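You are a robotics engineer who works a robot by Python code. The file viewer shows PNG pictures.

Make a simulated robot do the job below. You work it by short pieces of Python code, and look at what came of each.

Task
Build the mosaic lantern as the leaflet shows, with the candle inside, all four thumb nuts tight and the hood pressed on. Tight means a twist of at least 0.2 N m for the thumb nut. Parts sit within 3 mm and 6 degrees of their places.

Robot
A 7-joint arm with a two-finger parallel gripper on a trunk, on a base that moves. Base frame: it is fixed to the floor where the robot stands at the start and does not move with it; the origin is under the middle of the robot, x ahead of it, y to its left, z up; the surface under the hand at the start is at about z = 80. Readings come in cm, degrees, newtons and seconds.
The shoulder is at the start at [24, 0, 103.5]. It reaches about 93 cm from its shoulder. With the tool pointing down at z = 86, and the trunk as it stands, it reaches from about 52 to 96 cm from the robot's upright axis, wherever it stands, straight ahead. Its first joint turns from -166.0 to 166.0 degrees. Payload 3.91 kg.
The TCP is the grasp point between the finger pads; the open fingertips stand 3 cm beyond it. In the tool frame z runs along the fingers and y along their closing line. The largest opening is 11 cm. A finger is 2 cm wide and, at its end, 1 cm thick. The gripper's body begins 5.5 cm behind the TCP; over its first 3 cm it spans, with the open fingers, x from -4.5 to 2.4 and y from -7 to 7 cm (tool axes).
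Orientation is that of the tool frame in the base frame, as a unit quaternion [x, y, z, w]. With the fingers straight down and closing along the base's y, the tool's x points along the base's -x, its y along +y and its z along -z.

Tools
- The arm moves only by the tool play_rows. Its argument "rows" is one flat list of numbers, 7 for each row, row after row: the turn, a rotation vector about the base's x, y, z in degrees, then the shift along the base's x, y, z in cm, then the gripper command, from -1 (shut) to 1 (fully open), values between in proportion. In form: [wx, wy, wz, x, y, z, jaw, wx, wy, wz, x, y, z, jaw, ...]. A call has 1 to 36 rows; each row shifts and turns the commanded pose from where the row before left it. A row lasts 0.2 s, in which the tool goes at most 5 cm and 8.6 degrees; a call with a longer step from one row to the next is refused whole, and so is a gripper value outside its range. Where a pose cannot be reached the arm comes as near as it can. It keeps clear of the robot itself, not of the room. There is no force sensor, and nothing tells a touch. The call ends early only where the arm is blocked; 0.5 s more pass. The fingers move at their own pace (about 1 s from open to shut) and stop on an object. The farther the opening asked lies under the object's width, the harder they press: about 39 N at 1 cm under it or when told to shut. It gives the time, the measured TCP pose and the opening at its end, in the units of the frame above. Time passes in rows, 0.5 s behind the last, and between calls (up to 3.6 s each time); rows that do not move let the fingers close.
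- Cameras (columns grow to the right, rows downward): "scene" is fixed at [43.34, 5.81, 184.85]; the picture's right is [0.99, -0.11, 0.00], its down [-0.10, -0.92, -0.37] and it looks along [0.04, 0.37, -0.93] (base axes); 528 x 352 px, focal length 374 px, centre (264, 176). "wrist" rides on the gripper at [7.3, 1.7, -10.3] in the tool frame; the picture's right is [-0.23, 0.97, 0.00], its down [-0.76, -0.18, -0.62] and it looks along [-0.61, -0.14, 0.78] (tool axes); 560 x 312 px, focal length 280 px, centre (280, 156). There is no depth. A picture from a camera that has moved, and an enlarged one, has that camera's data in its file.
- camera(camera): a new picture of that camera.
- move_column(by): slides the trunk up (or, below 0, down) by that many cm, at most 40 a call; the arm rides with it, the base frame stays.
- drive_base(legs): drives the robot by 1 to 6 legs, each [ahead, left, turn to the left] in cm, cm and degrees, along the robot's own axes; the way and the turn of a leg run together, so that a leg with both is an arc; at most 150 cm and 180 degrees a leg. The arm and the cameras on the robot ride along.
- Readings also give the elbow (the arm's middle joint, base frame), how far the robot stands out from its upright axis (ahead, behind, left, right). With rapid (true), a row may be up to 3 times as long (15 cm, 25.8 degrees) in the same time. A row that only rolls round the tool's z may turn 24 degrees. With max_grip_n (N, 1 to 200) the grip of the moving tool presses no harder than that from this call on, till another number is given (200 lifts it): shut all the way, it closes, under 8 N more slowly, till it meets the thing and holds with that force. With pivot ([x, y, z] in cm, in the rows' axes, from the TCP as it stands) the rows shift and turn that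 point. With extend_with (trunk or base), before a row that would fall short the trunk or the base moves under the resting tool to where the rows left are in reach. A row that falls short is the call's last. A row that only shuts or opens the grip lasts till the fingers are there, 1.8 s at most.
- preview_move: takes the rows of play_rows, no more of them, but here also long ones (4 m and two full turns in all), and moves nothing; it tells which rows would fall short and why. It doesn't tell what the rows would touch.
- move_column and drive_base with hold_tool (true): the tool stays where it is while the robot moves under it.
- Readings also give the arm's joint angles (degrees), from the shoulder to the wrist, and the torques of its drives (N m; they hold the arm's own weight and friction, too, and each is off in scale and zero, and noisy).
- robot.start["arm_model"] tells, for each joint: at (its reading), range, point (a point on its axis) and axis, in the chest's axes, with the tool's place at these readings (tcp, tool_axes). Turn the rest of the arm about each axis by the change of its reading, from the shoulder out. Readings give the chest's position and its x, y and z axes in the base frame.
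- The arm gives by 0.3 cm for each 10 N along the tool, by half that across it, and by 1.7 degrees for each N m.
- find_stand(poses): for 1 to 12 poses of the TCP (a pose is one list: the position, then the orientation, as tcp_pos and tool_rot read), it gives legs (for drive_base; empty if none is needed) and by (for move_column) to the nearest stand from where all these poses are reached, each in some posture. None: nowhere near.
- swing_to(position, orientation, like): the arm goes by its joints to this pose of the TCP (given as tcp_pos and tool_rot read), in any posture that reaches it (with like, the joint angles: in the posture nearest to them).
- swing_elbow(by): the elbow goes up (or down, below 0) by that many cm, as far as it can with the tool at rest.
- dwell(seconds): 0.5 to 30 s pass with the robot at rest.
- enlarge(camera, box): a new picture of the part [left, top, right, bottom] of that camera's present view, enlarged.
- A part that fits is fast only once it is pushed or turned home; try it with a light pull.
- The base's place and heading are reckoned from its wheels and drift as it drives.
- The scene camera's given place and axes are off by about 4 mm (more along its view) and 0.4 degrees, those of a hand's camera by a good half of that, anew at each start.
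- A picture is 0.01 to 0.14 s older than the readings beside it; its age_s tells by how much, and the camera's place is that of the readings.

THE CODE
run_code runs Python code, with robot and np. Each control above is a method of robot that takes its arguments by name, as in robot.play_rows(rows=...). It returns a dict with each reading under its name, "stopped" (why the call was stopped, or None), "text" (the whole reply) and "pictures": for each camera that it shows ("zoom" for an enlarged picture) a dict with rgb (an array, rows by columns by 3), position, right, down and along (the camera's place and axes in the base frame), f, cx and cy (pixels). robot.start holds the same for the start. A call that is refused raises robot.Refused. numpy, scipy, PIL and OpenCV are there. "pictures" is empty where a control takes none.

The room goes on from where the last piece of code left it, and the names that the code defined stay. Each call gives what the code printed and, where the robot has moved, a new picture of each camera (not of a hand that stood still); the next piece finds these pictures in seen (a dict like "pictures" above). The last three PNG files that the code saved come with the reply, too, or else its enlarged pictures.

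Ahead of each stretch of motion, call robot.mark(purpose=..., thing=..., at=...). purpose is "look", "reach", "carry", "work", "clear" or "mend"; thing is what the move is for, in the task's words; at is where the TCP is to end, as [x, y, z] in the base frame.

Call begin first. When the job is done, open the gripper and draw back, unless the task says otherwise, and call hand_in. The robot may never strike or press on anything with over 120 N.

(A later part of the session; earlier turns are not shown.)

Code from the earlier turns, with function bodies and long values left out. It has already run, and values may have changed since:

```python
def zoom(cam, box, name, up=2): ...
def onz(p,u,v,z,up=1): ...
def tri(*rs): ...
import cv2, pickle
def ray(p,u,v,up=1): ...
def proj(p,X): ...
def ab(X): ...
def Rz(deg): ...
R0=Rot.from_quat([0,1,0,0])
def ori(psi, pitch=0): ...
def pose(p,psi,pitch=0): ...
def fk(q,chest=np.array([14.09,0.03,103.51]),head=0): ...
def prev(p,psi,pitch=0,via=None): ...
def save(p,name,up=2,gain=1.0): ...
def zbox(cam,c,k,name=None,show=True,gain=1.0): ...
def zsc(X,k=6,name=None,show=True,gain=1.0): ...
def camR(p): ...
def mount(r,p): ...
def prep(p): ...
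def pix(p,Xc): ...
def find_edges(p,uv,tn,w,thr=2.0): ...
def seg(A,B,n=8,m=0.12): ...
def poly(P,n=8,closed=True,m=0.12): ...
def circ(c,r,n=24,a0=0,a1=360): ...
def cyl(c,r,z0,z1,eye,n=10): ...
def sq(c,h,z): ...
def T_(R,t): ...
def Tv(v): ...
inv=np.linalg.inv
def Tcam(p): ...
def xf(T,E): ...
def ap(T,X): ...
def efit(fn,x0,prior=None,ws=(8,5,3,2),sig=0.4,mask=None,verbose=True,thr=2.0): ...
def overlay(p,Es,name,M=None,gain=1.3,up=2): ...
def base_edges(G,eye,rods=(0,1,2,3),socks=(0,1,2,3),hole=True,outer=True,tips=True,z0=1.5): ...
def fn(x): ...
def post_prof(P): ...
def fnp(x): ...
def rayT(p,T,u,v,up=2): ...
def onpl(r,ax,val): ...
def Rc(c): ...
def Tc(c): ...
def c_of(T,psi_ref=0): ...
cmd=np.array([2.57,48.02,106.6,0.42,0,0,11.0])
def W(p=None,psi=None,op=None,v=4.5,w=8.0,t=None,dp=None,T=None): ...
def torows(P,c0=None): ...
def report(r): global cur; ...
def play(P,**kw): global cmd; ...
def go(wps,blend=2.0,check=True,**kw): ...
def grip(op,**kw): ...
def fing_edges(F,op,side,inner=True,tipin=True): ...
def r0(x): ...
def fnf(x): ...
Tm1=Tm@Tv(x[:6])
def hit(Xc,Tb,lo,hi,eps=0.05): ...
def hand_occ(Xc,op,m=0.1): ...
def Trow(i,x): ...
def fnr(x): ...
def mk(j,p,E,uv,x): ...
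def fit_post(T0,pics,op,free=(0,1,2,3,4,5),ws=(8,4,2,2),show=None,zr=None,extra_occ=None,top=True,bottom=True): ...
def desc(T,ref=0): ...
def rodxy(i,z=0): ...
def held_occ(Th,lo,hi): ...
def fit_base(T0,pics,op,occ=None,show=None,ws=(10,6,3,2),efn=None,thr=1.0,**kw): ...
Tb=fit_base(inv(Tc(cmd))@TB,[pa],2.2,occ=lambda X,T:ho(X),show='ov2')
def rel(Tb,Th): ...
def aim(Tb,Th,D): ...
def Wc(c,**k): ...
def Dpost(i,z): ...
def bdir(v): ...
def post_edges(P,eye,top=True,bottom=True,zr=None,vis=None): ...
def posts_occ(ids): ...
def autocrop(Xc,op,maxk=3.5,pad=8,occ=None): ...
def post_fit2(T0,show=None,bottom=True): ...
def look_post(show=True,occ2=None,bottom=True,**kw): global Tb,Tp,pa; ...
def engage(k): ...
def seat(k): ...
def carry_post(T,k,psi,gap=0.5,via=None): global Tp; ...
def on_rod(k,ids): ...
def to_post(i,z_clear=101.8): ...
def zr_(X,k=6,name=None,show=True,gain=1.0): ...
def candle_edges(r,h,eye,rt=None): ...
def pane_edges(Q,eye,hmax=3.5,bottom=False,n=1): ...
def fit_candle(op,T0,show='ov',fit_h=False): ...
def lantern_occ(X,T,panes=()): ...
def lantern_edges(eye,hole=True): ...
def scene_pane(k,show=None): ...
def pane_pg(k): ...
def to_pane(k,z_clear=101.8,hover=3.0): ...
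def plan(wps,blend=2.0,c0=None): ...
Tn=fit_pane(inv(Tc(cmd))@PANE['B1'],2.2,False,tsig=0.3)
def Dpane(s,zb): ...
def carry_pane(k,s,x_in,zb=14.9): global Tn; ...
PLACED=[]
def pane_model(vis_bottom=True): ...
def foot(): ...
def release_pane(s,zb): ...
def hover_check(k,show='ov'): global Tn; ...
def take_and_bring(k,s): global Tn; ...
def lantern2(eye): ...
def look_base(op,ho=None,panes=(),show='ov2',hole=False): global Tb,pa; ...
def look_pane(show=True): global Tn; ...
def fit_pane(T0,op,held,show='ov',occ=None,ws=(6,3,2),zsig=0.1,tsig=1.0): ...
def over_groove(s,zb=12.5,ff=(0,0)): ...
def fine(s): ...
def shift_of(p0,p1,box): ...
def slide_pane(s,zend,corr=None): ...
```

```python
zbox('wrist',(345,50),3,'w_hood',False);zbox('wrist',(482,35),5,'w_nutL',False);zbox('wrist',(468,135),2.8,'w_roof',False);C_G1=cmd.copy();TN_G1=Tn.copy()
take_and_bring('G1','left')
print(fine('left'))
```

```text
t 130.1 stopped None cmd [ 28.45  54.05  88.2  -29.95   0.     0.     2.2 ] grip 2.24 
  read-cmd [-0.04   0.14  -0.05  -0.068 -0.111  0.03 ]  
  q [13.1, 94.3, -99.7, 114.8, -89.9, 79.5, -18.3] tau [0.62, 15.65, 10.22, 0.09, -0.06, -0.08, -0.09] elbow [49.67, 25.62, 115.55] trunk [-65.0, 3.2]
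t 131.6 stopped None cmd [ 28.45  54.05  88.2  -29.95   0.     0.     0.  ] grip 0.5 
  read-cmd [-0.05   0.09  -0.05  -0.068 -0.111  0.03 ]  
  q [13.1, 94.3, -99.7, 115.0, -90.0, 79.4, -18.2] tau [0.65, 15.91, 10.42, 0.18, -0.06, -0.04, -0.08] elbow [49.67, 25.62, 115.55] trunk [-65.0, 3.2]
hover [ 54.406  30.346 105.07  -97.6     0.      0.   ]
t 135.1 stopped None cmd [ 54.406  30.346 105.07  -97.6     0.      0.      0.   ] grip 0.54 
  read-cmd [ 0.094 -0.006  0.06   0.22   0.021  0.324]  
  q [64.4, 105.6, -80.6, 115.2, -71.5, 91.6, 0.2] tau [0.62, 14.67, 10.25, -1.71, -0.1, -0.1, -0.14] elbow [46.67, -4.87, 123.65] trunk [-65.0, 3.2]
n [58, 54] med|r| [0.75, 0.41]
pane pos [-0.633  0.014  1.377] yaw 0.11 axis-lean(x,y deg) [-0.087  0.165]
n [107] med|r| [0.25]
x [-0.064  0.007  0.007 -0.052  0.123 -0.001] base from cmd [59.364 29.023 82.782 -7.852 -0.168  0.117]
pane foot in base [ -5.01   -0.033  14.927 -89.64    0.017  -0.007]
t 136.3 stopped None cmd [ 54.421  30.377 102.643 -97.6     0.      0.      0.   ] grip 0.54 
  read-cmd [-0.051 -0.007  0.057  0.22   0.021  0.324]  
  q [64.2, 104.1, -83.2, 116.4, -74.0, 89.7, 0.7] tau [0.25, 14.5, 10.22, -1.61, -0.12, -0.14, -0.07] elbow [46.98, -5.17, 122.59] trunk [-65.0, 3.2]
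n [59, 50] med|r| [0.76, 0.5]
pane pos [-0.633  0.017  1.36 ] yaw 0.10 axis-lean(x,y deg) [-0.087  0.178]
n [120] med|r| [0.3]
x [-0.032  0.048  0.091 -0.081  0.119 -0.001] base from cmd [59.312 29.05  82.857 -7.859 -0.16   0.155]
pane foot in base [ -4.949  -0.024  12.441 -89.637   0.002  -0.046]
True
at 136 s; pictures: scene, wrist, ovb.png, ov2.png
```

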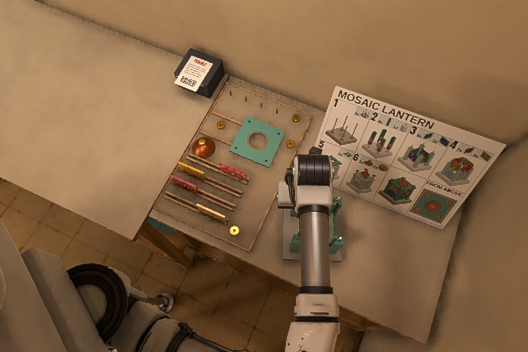

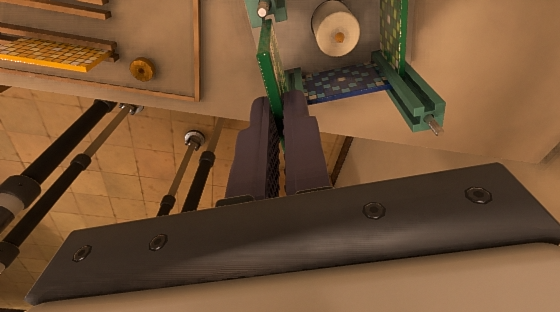

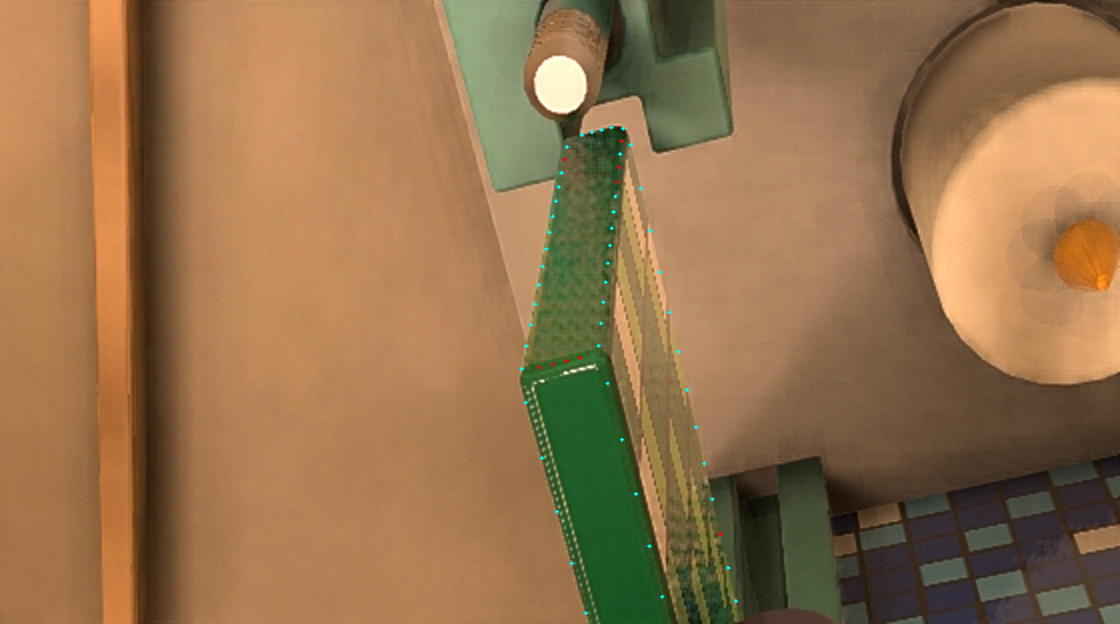

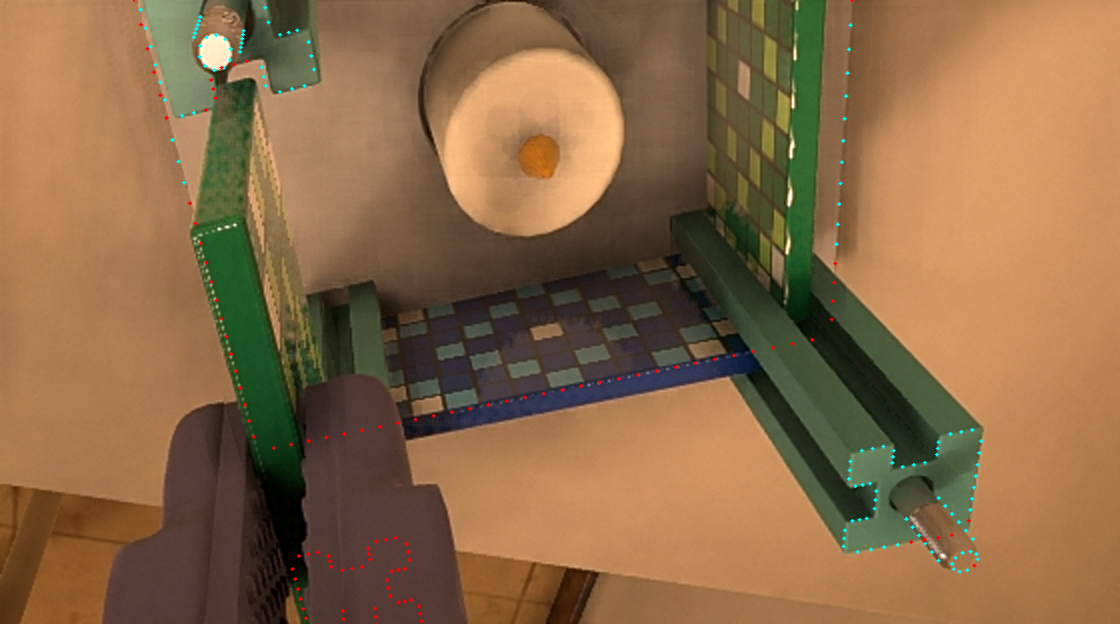

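```python
slide_pane('left',0,corr=[-0.03,0.05])
```

```text
t 137.6 stopped None cmd [ 54.397  30.431 101.102 -97.6     0.      0.      0.   ] grip 0.54 
  read-cmd [ 0.033 -0.041  0.118  0.22   0.021  0.324]  
  q [64.1, 103.1, -84.9, 117.1, -75.6, 88.5, 1.2] tau [1.07, 14.99, 10.26, -1.07, -0.04, -0.09, -0.12] elbow [47.32, -5.06, 122.01] trunk [-65.0, 3.2]
shift px (0, 0, 0.97)
n [121] med|r| [0.21]
x [-0.089 -0.001  0.049 -0.08   0.17   0.121] base from cmd [59.33  29.068 82.792 -7.711 -0.147  0.14 ]
foot [ -5.002   0.024  10.965 -89.785  -0.013  -0.033]
t 139.4 stopped None cmd [ 54.397  30.417  90.087 -97.6     0.      0.      0.   ] grip 0.54 
  read-cmd [-0.127  0.093  0.333  0.22   0.097  0.237]  
  q [62.6, 94.9, -97.4, 118.5, -88.8, 81.2, 3.2] tau [-0.2, 14.88, 8.4, -0.11, -0.07, -0.26, -0.03] elbow [48.25, -4.45, 116.26] trunk [-65.0, 3.2]
n [59] med|r| [0.48]
x [-0.088 -0.081 -0.18  -0.13  -0.088 -0.05 ] base from cmd [59.283 28.877 82.48  -7.952 -0.31   0.21 ]
foot [ -5.011   0.207   0.277 -89.544   0.158  -0.079]
at 139 s; pictures: scene, wrist, chk.png
```

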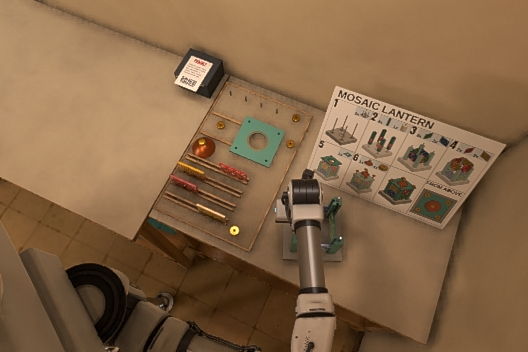

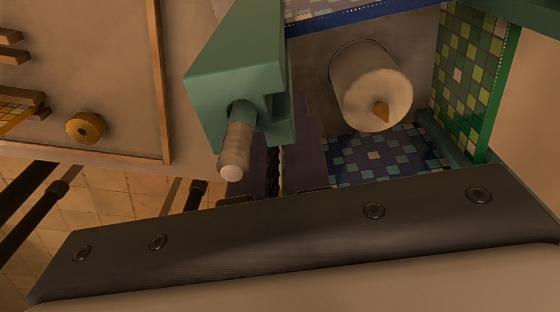

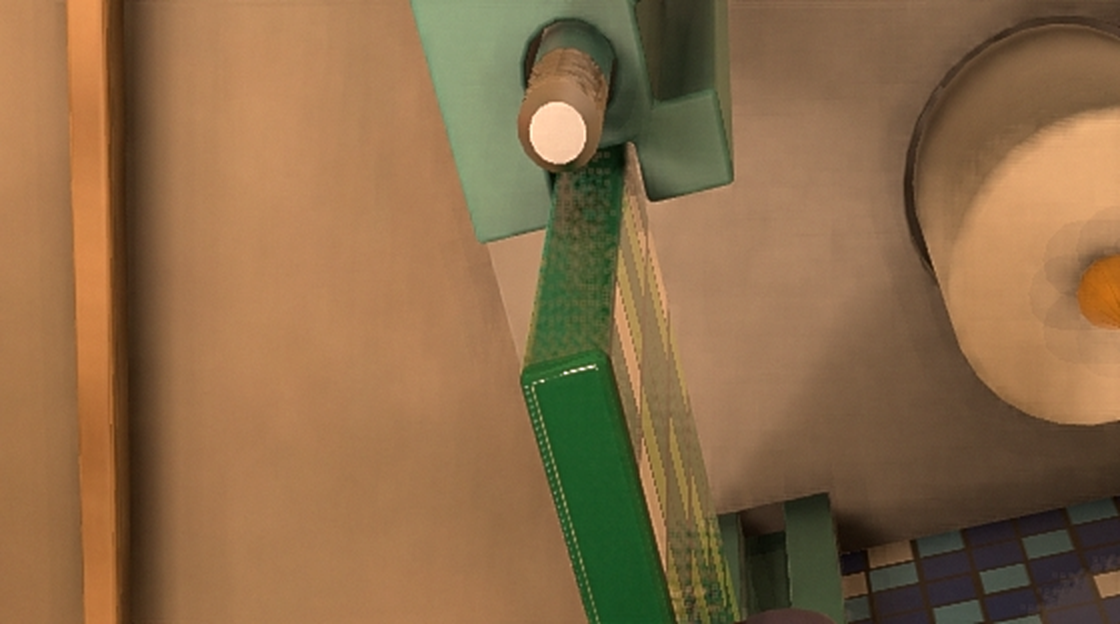

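```python
release_pane('left',0)
to_pane('R1');hover_check('R1');zr_([59,29,88],4.5,'chk',True,1.3);
```

```text
t 140.2 stopped None cmd [ 54.397  30.417  90.087 -97.6     0.      0.      2.2  ] grip 2.22 
  read-cmd [-0.097  0.083  0.123 -0.352 -0.064  0.248]  
  q [62.6, 94.8, -97.6, 118.5, -89.0, 81.0, 3.7] tau [1.59, 15.25, 10.51, 0.21, -0.08, -0.04, -0.02] elbow [48.33, -4.86, 116.08] trunk [-65.0, 3.2]
t 143.6 stopped None cmd [ 38.144  48.362  91.2   -29.95    0.      0.      2.2  ] grip 2.22 
  read-cmd [ 0.016  0.048  0.05  -0.068 -0.302  0.2  ]  
  q [29.9, 94.3, -95.3, 117.9, -88.3, 83.4, -31.9] tau [0.98, 14.9, 9.93, 0.14, -0.09, -0.13, -0.02] elbow [51.95, 15.31, 115.78] trunk [-65.0, 3.2]
n [83, 46] med|r| [0.52, 0.62]
pane pos [-0.607  0.055  4.273] yaw -0.24 axis-lean(x,y deg) [-0.028 -0.732]
at 144 s; pictures: scene, wrist, ov.png, chk.png
```

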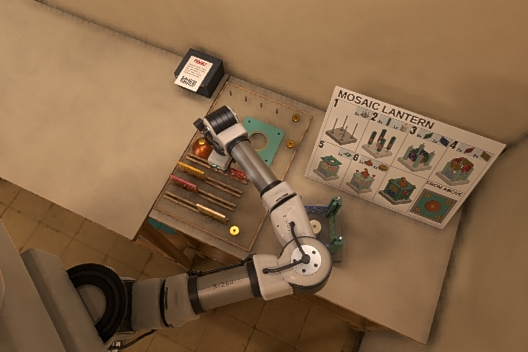

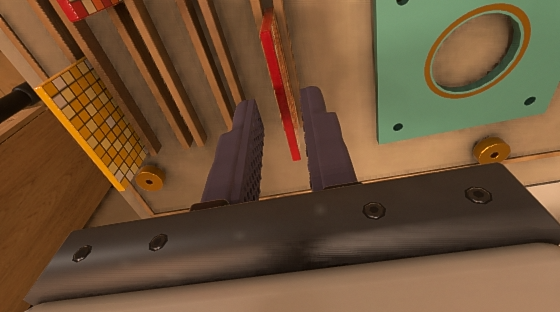

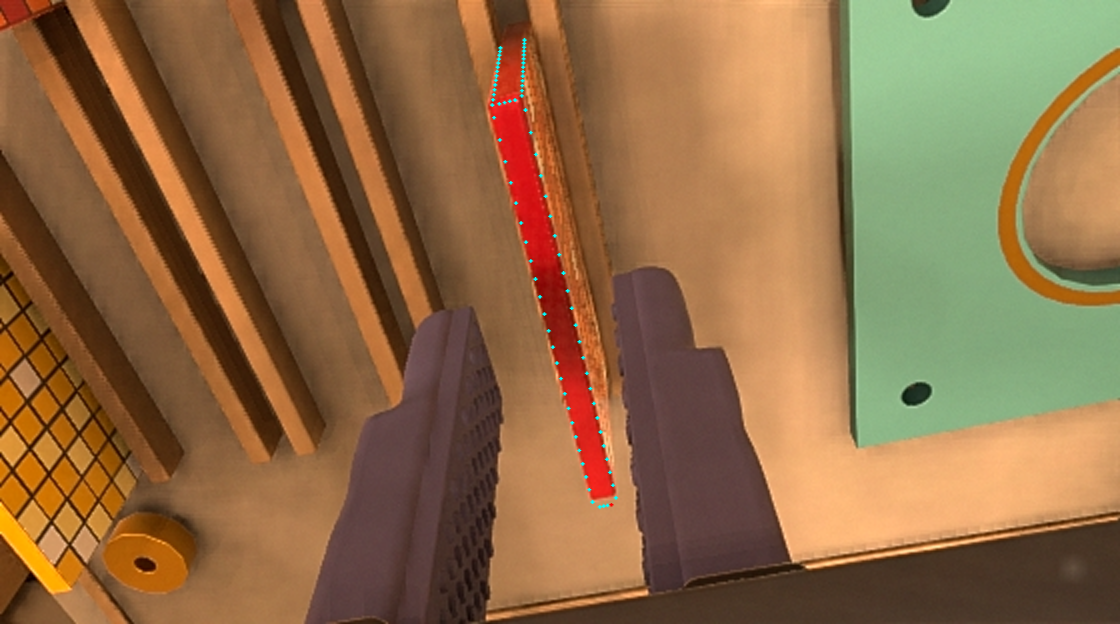

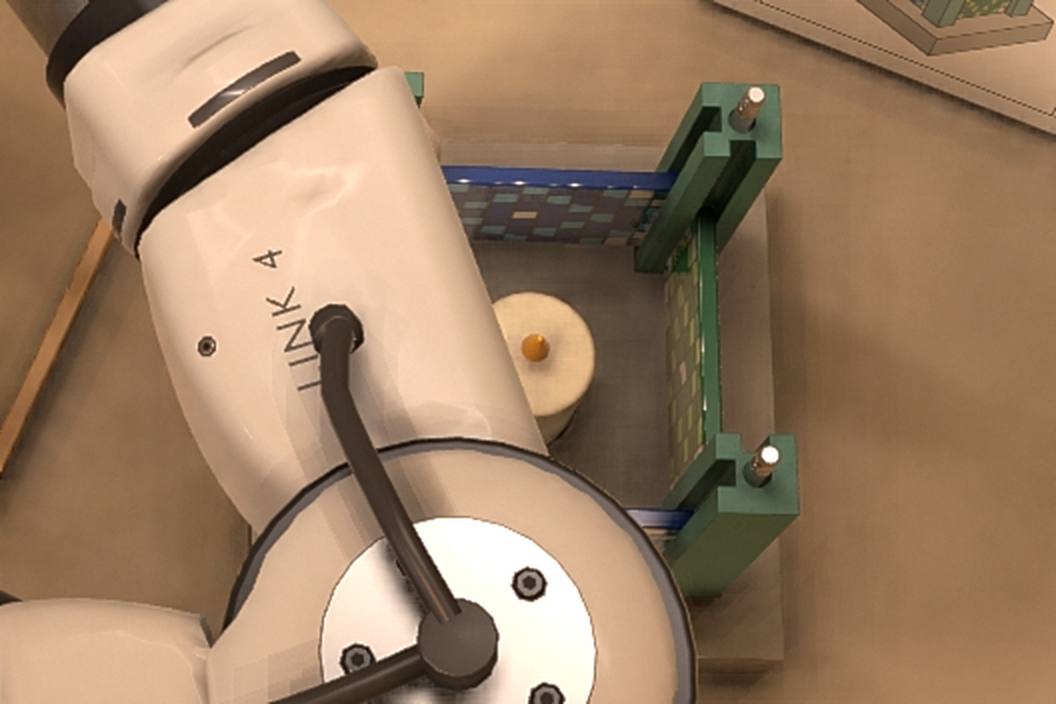

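```python
zbox('wrist',(465,70),2.1,'w_roof2',False);zbox('wrist',(490,150),6,'w_nutR',False);zbox('wrist',(150,178),6,'w_nutN',False);C_R1=cmd.copy()
def slide_pane(s,zend,corr=None):
    r=foot();D=Dpane(s,0)
    if corr is None: corr=0.8*(D[:2,3]-r[:2])
    p0=zbox('wrist',(262,45),3.4)
    go([W(dp=bdir([*corr,-0.1]),v=0.3),W(dp=[0,0,10.9-r[2]+0.1],v=0.8)],blend=1)
    p1=zbox('wrist',(262,45),3.4,'chk',True,1.4);sh=shift_of(p0,p1,(262,155,308,205));print('shift px',sh)
    look_base(0.5,held_occ(Tn,[-4.4,-.35,-6.1],[4.4,.35,0.1]),PLACED,None);r=foot();print('foot',r)
    if abs(r[2]-10.9)>0.2 or abs(sh[1])>3: print('NOT in');return False
    mid=rel(Tb,Tn@T_(np.eye(3),[0,0,-3]))
    dxy=0.6*(D[:2,3]-mid[:2])
    go([W(dp=bdir([*dxy,zend+1.0-r[2]]),v=2.0),W(dp=[0,0,-0.94],v=0.6)],blend=1.5)
    look_base(0.5,held_occ(Tn,[-4.4,-.35,-6.1],[4.4,.35,0.1]),PLACED,None);print('foot',foot());return True
take_and_bring('R1','right')
print(fine('right'))
```

```text
t 144.8 stopped None cmd [ 38.178  48.406  88.2   -29.95    0.      0.      2.2  ] grip 2.22 
  read-cmd [ 0.102  0.064 -0.07  -0.178 -0.191  0.17 ]  
  q [29.5, 92.2, -98.9, 117.5, -91.8, 81.2, -31.6] tau [1.05, 15.33, 10.09, 0.17, -0.09, -0.1, -0.14] elbow [52.09, 15.37, 114.48] trunk [-65.0, 3.2]
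t 146.6 stopped None cmd [ 38.178  48.406  88.2   -29.95    0.      0.      0.   ] grip 0.5 
  read-cmd [ 0.112  0.064 -0.08  -0.178 -0.191  0.17 ]  
  q [29.5, 92.2, -98.9, 117.5, -91.8, 81.2, -31.6] tau [1.11, 15.34, 10.18, 0.35, -0.12, -0.09, -0.05] elbow [52.09, 15.37, 114.48] trunk [-65.0, 3.2]
hover [ 64.318  29.023 105.07  -97.6     0.      0.   ]
t 149.9 stopped None cmd [ 64.318  29.023 105.07  -97.6     0.      0.      0.   ] grip 0.54 
  read-cmd [ 0.052  0.207 -0.08  -0.265  0.248  0.064]  
  q [60.8, 103.8, -84.3, 97.7, -75.4, 93.3, -13.7] tau [1.53, 17.67, 11.23, -1.11, -0.13, -0.07, -0.12] elbow [47.92, -3.15, 122.62] trunk [-65.0, 3.2]
n [63, 52] med|r| [0.71, 0.92]
pane pos [-0.603  0.04   1.452] yaw 0.07 axis-lean(x,y deg) [-0.109  0.238]
n [186] med|r| [0.23]
x [-0.094 -0.106  0.07  -0.109 -0.011 -0.003] base from cmd [59.209 28.785 82.835 -7.464  0.003  0.487]
pane foot in base [  5.114   0.16   14.779 -90.067  -0.177  -0.374]
t 151.0 stopped None cmd [ 64.184  28.88  102.791 -97.6     0.      0.      0.   ] grip 0.54 
  read-cmd [-0.014  0.1    0.029 -0.265  0.323 -0.022]  
  q [61.2, 102.2, -86.1, 99.3, -77.2, 91.5, -13.2] tau [1.55, 17.45, 10.63, -0.94, -0.09, -0.15, -0.05] elbow [47.7, -3.52, 121.45] trunk [-65.0, 3.2]
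n [64, 52] med|r| [0.49, 0.5]
pane pos [-0.617  0.04   1.499] yaw 0.08 axis-lean(x,y deg) [-0.105  0.296]
n [190] med|r| [0.26]
x [-0.051 -0.037  0.046 -0.06  -0.011 -0.008] base from cmd [59.218 28.846 82.831 -7.516  0.037  0.459]
pane foot in base [  4.994  -0.045  12.459 -90.009  -0.272  -0.355]
True
at 151 s; pictures: scene, wrist, ovb.png, ov2.png
```

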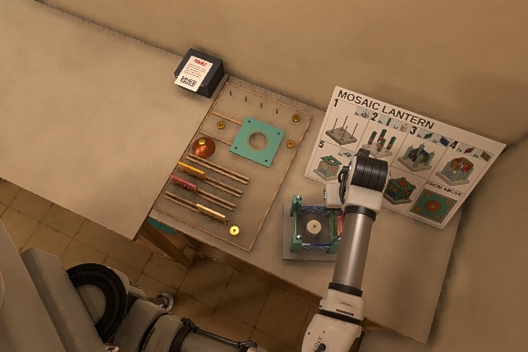

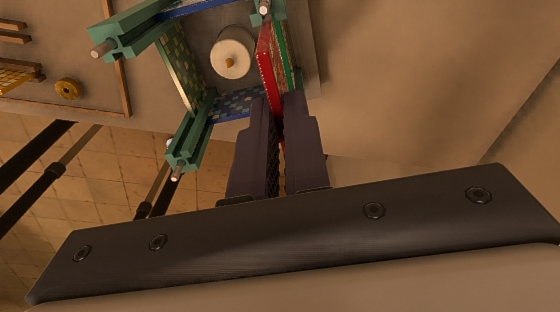

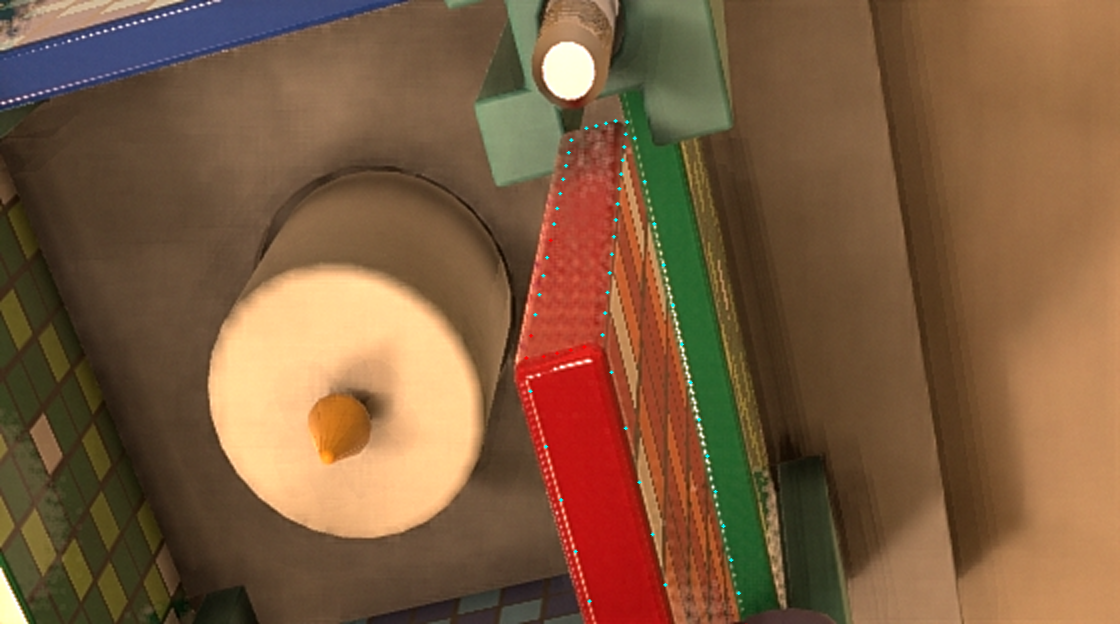

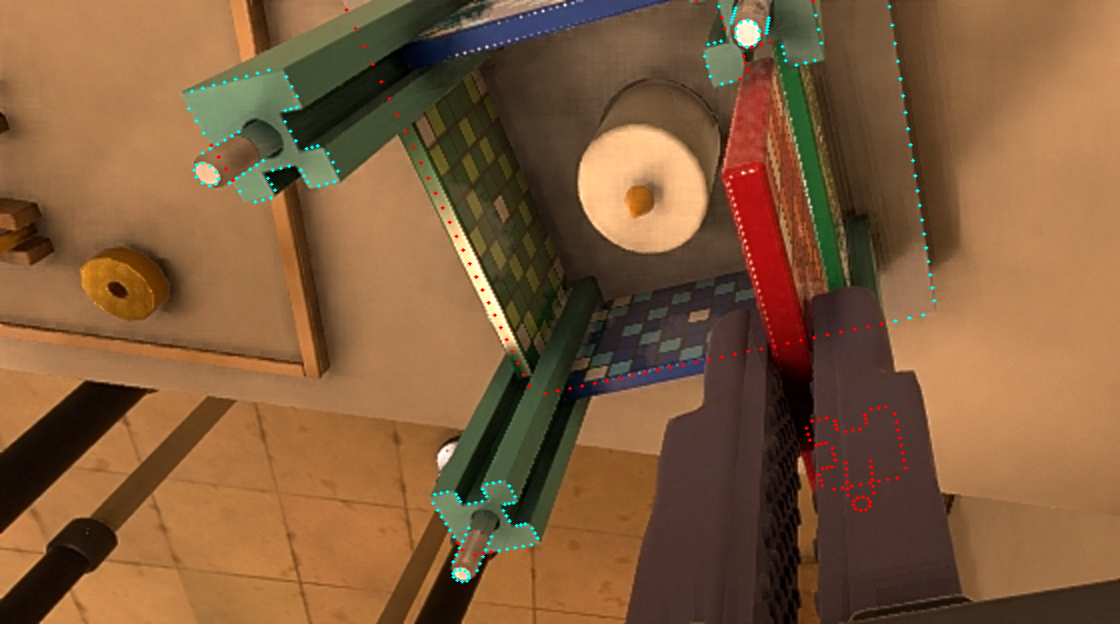

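```python
def held_pane(T0,show=None):
    p=zbox('wrist',(262,45),3.4);w,t,H=4.3,0.26,6.0
    Em=np.concatenate([seg([-w,-t,0],[-w+3,-t,0],10,0.05),seg([-w+0.03,-t,-0.2],[-w+0.03,-t,-5.2],14,0),seg([-w+0.01,-t,-H],[-w+0.01,t,-H],8,0.25)])
    TT=lambda x:T_(R0.inv(),[x[0],x[1],1.43])@Tv([0,0,0,-0.15,0.1,-0.08])
    f=lambda x:[(p,xf(inv(Tm1)@TT(x),Em))]
    x,sd,M=efit(f,[T0[0,3],0.015],prior=lambda x:np.array([(x[1]-0.015)/0.01]),ws=(8,4,2),thr=1.0)
    if show: overlay(p,f(x)[0][1],show,M[0],1.4)
    print('held',x);return TT(x)
def look_pane(show=True):
    global Tn
    Tn=held_pane(Tn,'ovb' if show else None)
    look_base(0.5,held_occ(Tn,[-4.4,-.35,-6.1],[4.4,.35,0.1]),PLACED,'ov2' if show else None)
    print('pane foot in base',foot())
look_pane(False);print(desc(Tn))
slide_pane('right',6.0,corr=[0.055,0.055])
```

```text
n [28] med|r| [0.16]
held [-0.614 -0.033]
n [190] med|r| [0.24]
x [-0.051 -0.038  0.045 -0.064 -0.013 -0.009] base from cmd [59.218 28.845 82.83  -7.517  0.035  0.463]
pane foot in base [  4.875  -0.02   12.529 -90.163   0.175  -0.564]
pos [-0.614 -0.033  1.43 ] yaw -0.08 axis-lean(x,y deg) [ 0.1  -0.15]
t 152.1 stopped None cmd [ 64.246  28.927 101.162 -97.6     0.      0.      0.   ] grip 0.54 
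  read-cmd [ 0.054  0.103  0.088 -0.265  0.323 -0.022]  
  q [61.3, 101.2, -87.4, 100.0, -78.5, 90.3, -12.9] tau [0.98, 17.79, 10.86, -0.92, -0.05, -0.11, -0.12] elbow [48.28, -3.53, 120.77] trunk [-65.0, 3.2]
shift px (0, 0, 0.98)
n [194] med|r| [0.32]
x [-0.073  0.035  0.073 -0.026 -0.014 -0.022] base from cmd [59.313 28.913 82.797 -7.572 -0.046  0.386]
foot [  4.857  -0.012  10.927 -90.109   0.246  -0.477]
t 153.6 stopped None cmd [ 64.326  28.939  96.295 -97.6     0.      0.      0.   ] grip 0.54 
  read-cmd [-0.106  0.151  0.145 -0.265  0.323 -0.022]  
  q [61.2, 97.6, -91.0, 100.9, -82.6, 87.3, -12.4] tau [1.85, 18.06, 11.25, -0.65, -0.08, -0.17, -0.07] elbow [48.55, -3.61, 118.1] trunk [-65.0, 3.2]
n [143] med|r| [0.42]
x [-0.039 -0.031  0.08  -0.206 -0.092 -0.048] base from cmd [59.283 28.917 82.817 -7.577  0.009  0.553]
foot [  4.954   0.025   6.043 -90.103   0.213  -0.65 ]
at 154 s; pictures: scene, wrist, chk.png
```

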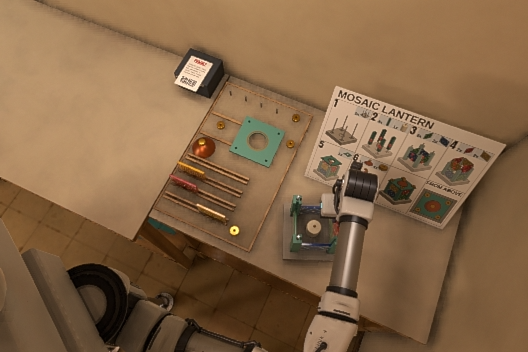

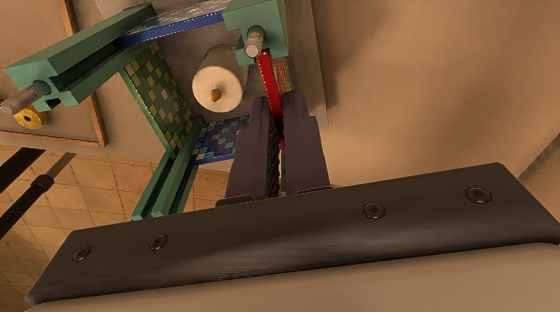

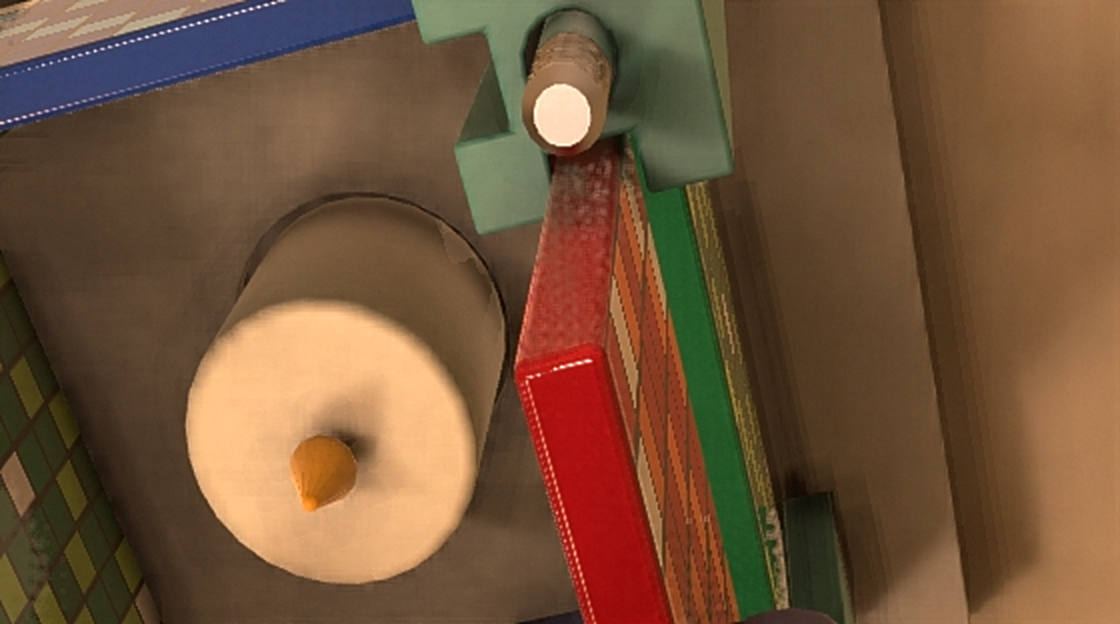

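```python
def held_pane(T0,show=None):
    p=zbox('wrist',(262,45),3.4);w,t,H=4.3,0.29,6.0
    Em=np.concatenate([seg([-w,-t,0],[-w+3,-t,0],10,0.05),seg([-w+0.03,-t,-0.2],[-w+0.03,-t,-5.2],14,0),seg([-w+0.01,-t,-H],[-w+0.01,t,-H],8,0.3)])
    TT=lambda x:T_(R0.inv(),[x[0],x[1],1.43])@Tv([0,0,0,0.08,-0.08,0.1])
    f=lambda x:[(p,xf(inv(Tm1)@TT(x),Em))]
    x,sd,M=efit(f,[T0[0,3],0.0],prior=lambda x:np.array([(x[1]-0.0)/0.01]),ws=(8,4,2),thr=1.0)
    if show: overlay(p,f(x)[0][1],show,M[0],1.4)
    print('held',desc(TT(x)));return TT(x)
release_pane('right',6)
to_pane('R2');hover_check('R2');
```

```text
t 154.4 stopped None cmd [ 64.326  28.939  96.295 -97.6     0.      0.      2.2  ] grip 2.24 
  read-cmd [-0.096  0.151  0.145 -0.265  0.248  0.064]  
  q [61.2, 97.6, -91.0, 100.9, -82.6, 87.2, -12.4] tau [0.99, 17.89, 10.92, -0.76, -0.08, -0.06, -0.12] elbow [48.55, -3.61, 118.1] trunk [-65.0, 3.2]
t 157.9 stopped None cmd [ 23.934  46.191  91.2   -29.95    0.      0.      2.2  ] grip 2.24 
  read-cmd [-0.054  0.029  0.01  -0.319 -0.191  0.171]  
  q [18.5, 96.4, -95.9, 132.1, -88.9, 81.4, -6.2] tau [1.42, 13.47, 9.55, 0.21, -0.14, -0.12, -0.12] elbow [50.55, 22.2, 117.32] trunk [-65.0, 3.2]
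n [84, 48] med|r| [0.44, 0.22]
pane pos [-0.601  0.078  4.453] yaw 0.52 axis-lean(x,y deg) [0.089 0.184]
at 158 s; pictures: scene, wrist, ov.png
```

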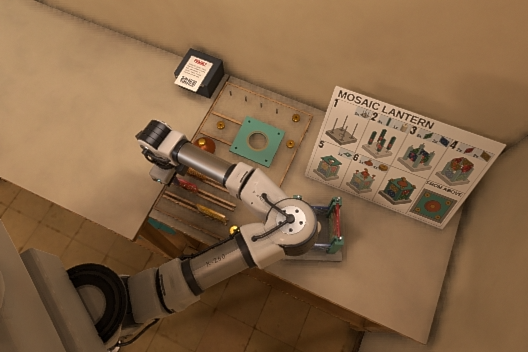

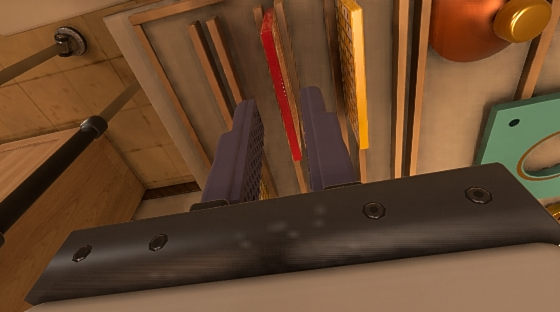

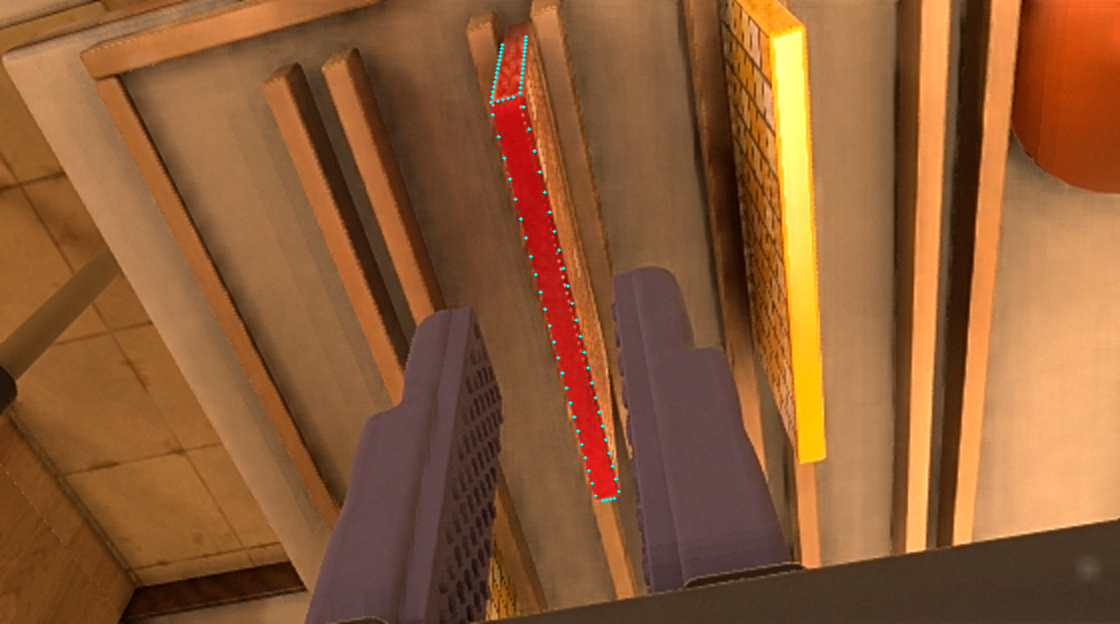

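```python
take_and_bring('R2','left')
print(fine('left'))
```

```text
t 159.0 stopped None cmd [ 23.974  46.258  88.2   -29.95    0.      0.      2.2  ] grip 2.24 
  read-cmd [-0.064  0.012 -0.04  -0.319 -0.191  0.171]  
  q [17.8, 94.4, -100.4, 131.5, -93.3, 79.3, -5.8] tau [1.41, 13.83, 9.5, 0.97, -0.17, -0.18, -0.03] elbow [50.52, 22.41, 115.68] trunk [-65.0, 3.2]
t 160.9 stopped None cmd [ 23.974  46.258  88.2   -29.95    0.      0.      0.   ] grip 0.51 
  read-cmd [-0.064  0.012 -0.02   0.043 -0.111  0.03 ]  
  q [17.9, 94.4, -100.3, 131.6, -93.4, 79.3, -6.1] tau [1.06, 13.92, 9.38, 0.4, -0.07, -0.02, -0.08] elbow [50.52, 22.41, 115.68] trunk [-65.0, 3.2]
hover [ 54.406  30.346 105.07  -97.6     0.      0.   ]
t 164.2 stopped None cmd [ 54.406  30.346 105.07  -97.6     0.      0.      0.   ] grip 0.51 
  read-cmd [ 0.074  0.134  0.14  -0.265  0.173  0.151]  
  q [64.0, 103.7, -79.7, 115.4, -73.0, 93.1, 1.5] tau [1.17, 14.87, 10.38, -1.3, -0.17, -0.12, -0.01] elbow [46.93, -5.12, 122.67] trunk [-65.0, 3.2]
n [28] med|r| [0.44]
held pos [-0.621  0.029  1.43 ] yaw 0.10 axis-lean(x,y deg) [-0.08  0.08]
n [95] med|r| [0.32]
x [-0.036  0.022  0.062 -0.05  -0.026  0.008] base from cmd [59.359 28.979 82.815 -7.387 -0.184  0.192]
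pane foot in base [ -4.999   0.046  14.844 -90.113   0.127  -0.086]
t 165.2 stopped None cmd [ 54.399  30.3   102.726 -97.6     0.      0.      0.   ] grip 0.51 
  read-cmd [ 0.031  0.08   0.154 -0.265  0.173  0.151]  
  q [64.2, 102.2, -82.2, 116.7, -75.4, 91.3, 1.8] tau [1.56, 14.45, 10.11, -1.28, -0.13, -0.16, -0.08] elbow [47.01, -5.11, 121.58] trunk [-65.0, 3.2]
n [28] med|r| [0.5]
held pos [-0.62   0.032  1.43 ] yaw 0.10 axis-lean(x,y deg) [-0.08  0.08]
n [107] med|r| [0.24]
x [-0.027  0.024  0.044 -0.036 -0.079  0.073] base from cmd [59.352 29.043 82.806 -7.434 -0.187  0.173]
pane foot in base [ -4.991  -0.055  12.509 -90.066   0.128  -0.067]
True
at 165 s; pictures: scene, wrist, ovb.png, ov2.png
```

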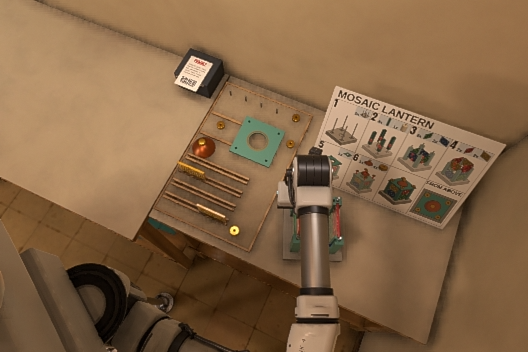

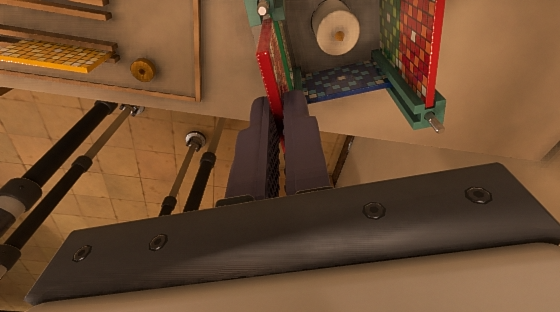

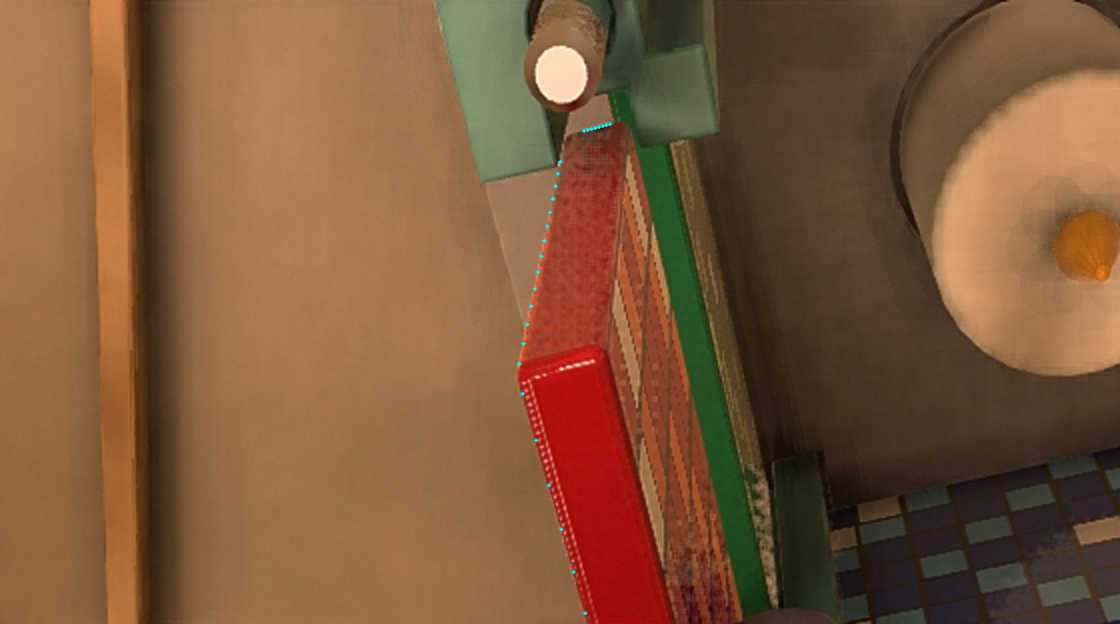

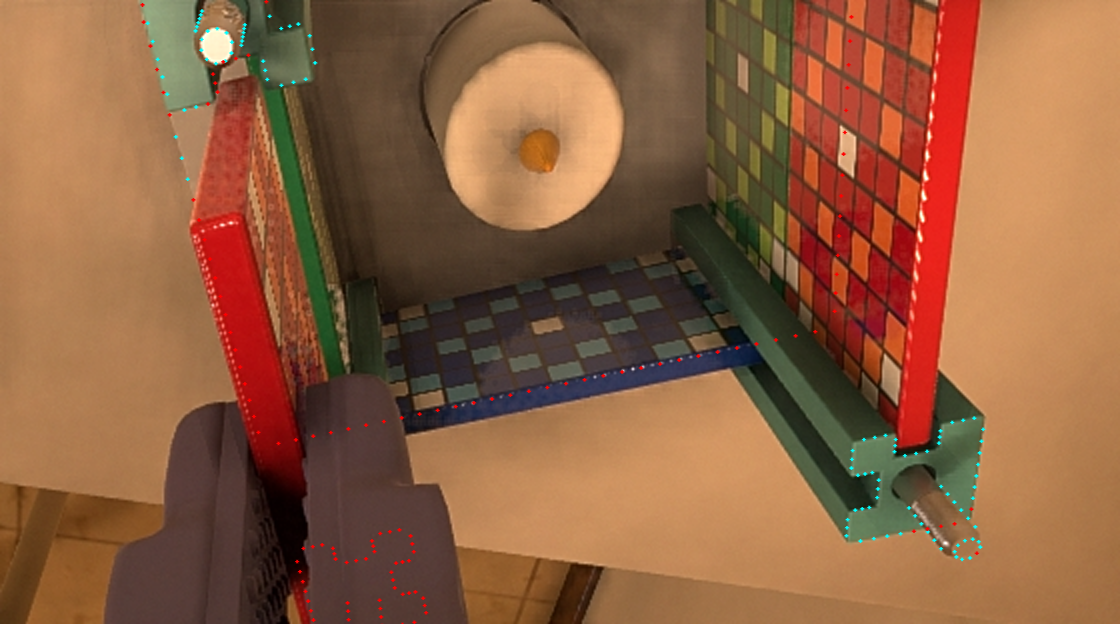

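```python
if slide_pane('left',6.0,corr=[-0.03,0.07]):
    release_pane('left',6)
    to_pane('Y1');hover_check('Y1')
```

```text
t 166.5 stopped None cmd [ 54.378  30.373 101.118 -97.6     0.      0.      0.   ] grip 0.51 
  read-cmd [-0.048  0.107  0.152 -0.265  0.173  0.151]  
  q [64.0, 101.2, -84.0, 117.4, -77.2, 90.0, 2.2] tau [0.98, 15.03, 10.2, -1.12, -0.09, -0.04, -0.13] elbow [47.71, -5.31, 121.12] trunk [-65.0, 3.2]
shift px (0, 0, 0.98)
n [108] med|r| [0.3]
x [-0.061  0.014  0.131 -0.047  0.004  0.097] base from cmd [59.348 29.035 82.826 -7.454 -0.156  0.161]
foot [ -5.03    0.027  10.878 -90.045   0.096  -0.059]
t 168.1 stopped None cmd [ 54.391  30.357  96.3   -97.6     0.      0.      0.   ] grip 0.51 
  read-cmd [-0.281  0.093  0.11  -0.265  0.173  0.151]  
  q [63.7, 97.5, -89.2, 118.8, -82.9, 87.1, 3.1] tau [0.83, 14.79, 10.0, -0.92, -0.07, -0.14, -0.11] elbow [47.83, -5.24, 118.06] trunk [-65.0, 3.2]
n [70] med|r| [0.51]
x [-0.072 -0.064  0.068  0.01  -0.087 -0.034] base from cmd [59.382 28.98  82.803 -7.522 -0.182  0.15 ]
foot [ -5.068   0.07    6.085 -89.978   0.12   -0.045]
t 168.9 stopped None cmd [ 54.391  30.357  96.3   -97.6     0.      0.      2.2  ] grip 2.24 
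  read-cmd [-0.271  0.093  0.11  -0.265  0.098  0.237]  
  q [63.7, 97.5, -89.2, 118.8, -82.9, 87.1, 3.1] tau [0.93, 15.34, 10.28, -0.68, -0.1, -0.02, -0.08] elbow [47.83, -5.24, 118.06] trunk [-65.0, 3.2]
t 172.4 stopped None cmd [ 26.188  50.09   91.2   -29.95    0.      0.      2.2  ] grip 2.24 
  read-cmd [-0.108  0.08   0.05  -0.319 -0.111  0.03 ]  
  q [16.5, 94.4, -95.3, 124.1, -89.2, 83.2, -12.2] tau [1.62, 14.16, 10.21, 0.37, -0.14, -0.14, -0.12] elbow [50.25, 23.61, 116.03] trunk [-65.0, 3.2]
n [82, 50] med|r| [0.27, 0.18]
pane pos [-0.697  0.072  4.475] yaw 0.15 axis-lean(x,y deg) [0.176 0.231]
at 172 s; pictures: scene, wrist, chk.png, ov.png
```

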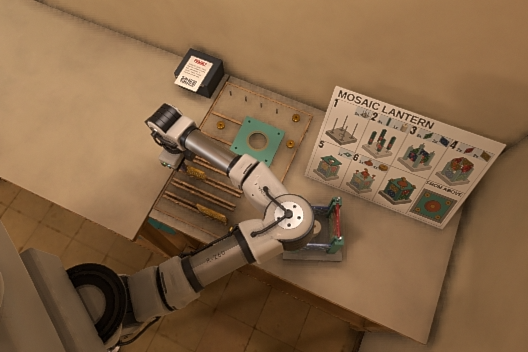

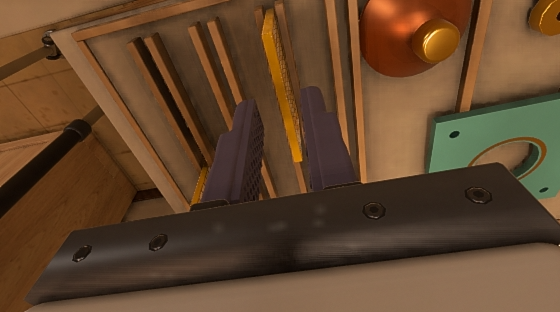

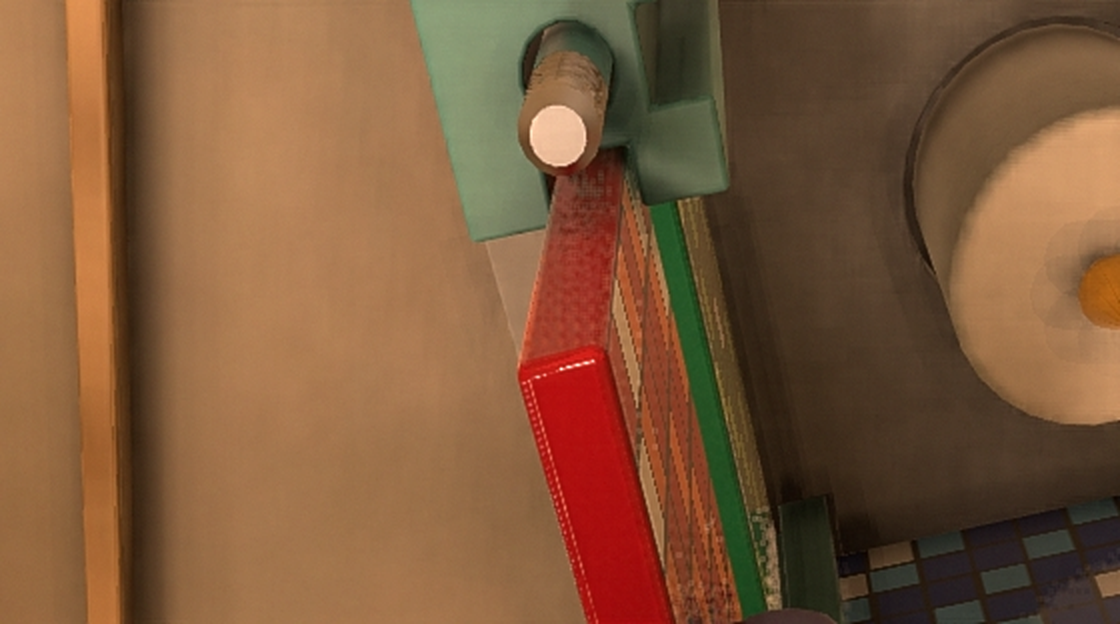

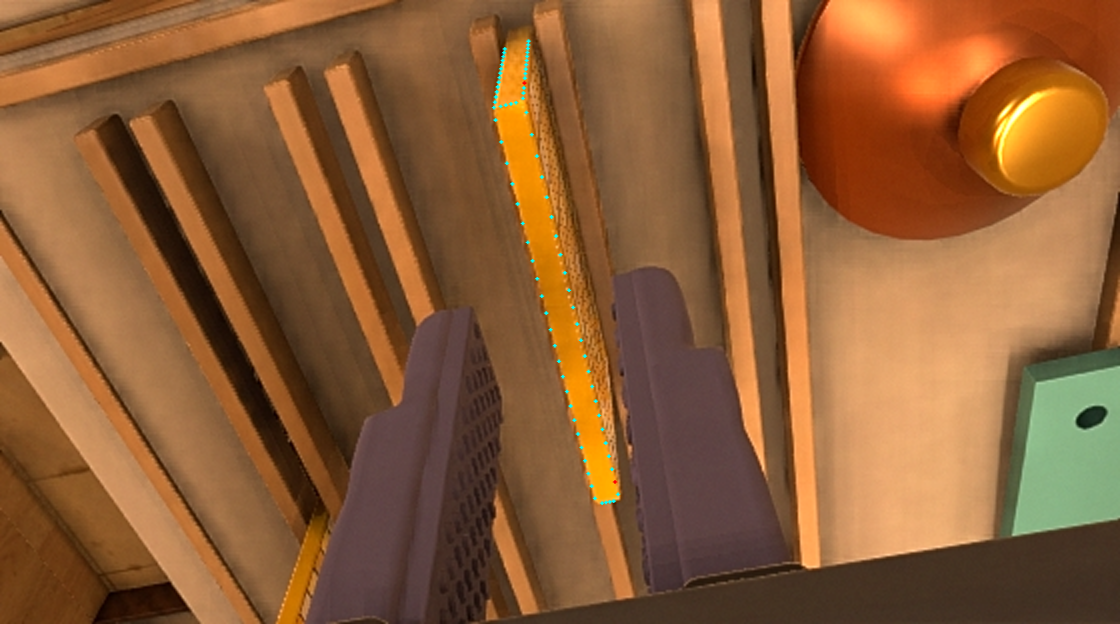

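```python
zbox('wrist',(415,45),3,'w_hood2',False);C_Y1=cmd.copy()
take_and_bring('Y1','far')
print(fine('far'))
```

```text
t 173.5 stopped None cmd [ 26.307  50.104  88.2   -29.95    0.      0.      2.2  ] grip 2.24 
  read-cmd [-0.087  0.026  0.06  -0.319 -0.111  0.03 ]  
  q [16.3, 92.4, -99.1, 123.6, -92.9, 81.1, -12.2] tau [1.65, 14.44, 10.28, 0.63, -0.09, -0.11, -0.1] elbow [49.98, 23.92, 114.6] trunk [-65.0, 3.2]
t 174.9 stopped None cmd [ 26.307  50.104  88.2   -29.95    0.      0.      0.   ] grip 0.52 
  read-cmd [-0.087  0.026  0.06  -0.319 -0.081  0.141]  
  q [16.3, 92.4, -99.1, 123.6, -92.9, 81.1, -12.2] tau [0.99, 14.82, 10.11, 0.24, -0.07, 0.03, -0.14] elbow [49.98, 23.92, 114.6] trunk [-65.0, 3.2]
hover [ 59.327  34.108 105.07   -7.6     0.      0.   ]
t 178.3 stopped None cmd [ 59.327  34.108 105.07   -7.6     0.      0.      0.   ] grip 0.52 
  read-cmd [ 0.003  0.022 -0.07   0.147 -0.236 -0.099]  
  q [55.3, 98.7, -79.3, 103.4, -79.1, 98.4, -92.5] tau [0.38, 17.95, 11.32, -0.46, -0.03, 0.01, 0.0] elbow [49.87, -0.03, 119.81] trunk [-65.0, 3.2]
n [28] med|r| [0.07]
held pos [-0.543  0.027  1.43 ] yaw 0.10 axis-lean(x,y deg) [-0.08  0.08]
n [169] med|r| [0.21]
x [-0.253  0.105  0.129 -0.084  0.003  0.099] base from cmd [59.141 29.216 82.877 -7.711 -0.031 -0.011]
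pane foot in base [ 0.086  4.913 14.762  0.211 -0.05  -0.065]
t 179.3 stopped None cmd [ 59.253  34.205 102.808  -7.6     0.      0.      0.   ] grip 0.52 
  read-cmd [ 0.127 -0.035  0.172  0.147 -0.122 -0.107]  
  q [55.4, 97.1, -81.3, 104.5, -80.9, 96.7, -91.9] tau [1.21, 16.88, 10.92, -0.7, -0.14, -0.12, -0.06] elbow [49.97, -0.14, 118.76] trunk [-65.0, 3.2]
n [28] med|r| [0.07]
held pos [-0.545  0.025  1.43 ] yaw 0.10 axis-lean(x,y deg) [-0.08  0.08]
n [188] med|r| [0.27]
x [-0.139  0.031  0.026 -0.082  0.149  0.028] base from cmd [59.201 29.154 82.792 -7.763  0.086 -0.092]
pane foot in base [-0.099  5.065 12.578  0.263 -0.177 -0.001]
t 180.4 stopped None cmd [ 59.342  34.128 102.51   -7.6     0.      0.      0.   ] grip 0.52 
  read-cmd [-0.162  0.012  0.11   0.147 -0.114  0.007]  
  q [55.5, 96.9, -81.5, 104.7, -81.2, 96.5, -92.0] tau [0.74, 16.88, 10.96, -1.26, -0.1, -0.08, -0.03] elbow [50.11, -0.47, 118.71] trunk [-65.0, 3.2]
n [26] med|r| [0.09]
held pos [-0.538  0.027  1.43 ] yaw 0.10 axis-lean(x,y deg) [-0.08  0.08]
n [192] med|r| [0.32]
x [-0.089  0.065  0.082 -0.037  0.123  0.001] base from cmd [59.29  29.129 82.797 -7.797  0.061 -0.024]
pane foot in base [-0.094  5.001 12.281  0.297 -0.143 -0.065]
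False
at 180 s; pictures: scene, wrist, ovb.png, ov2.png
```

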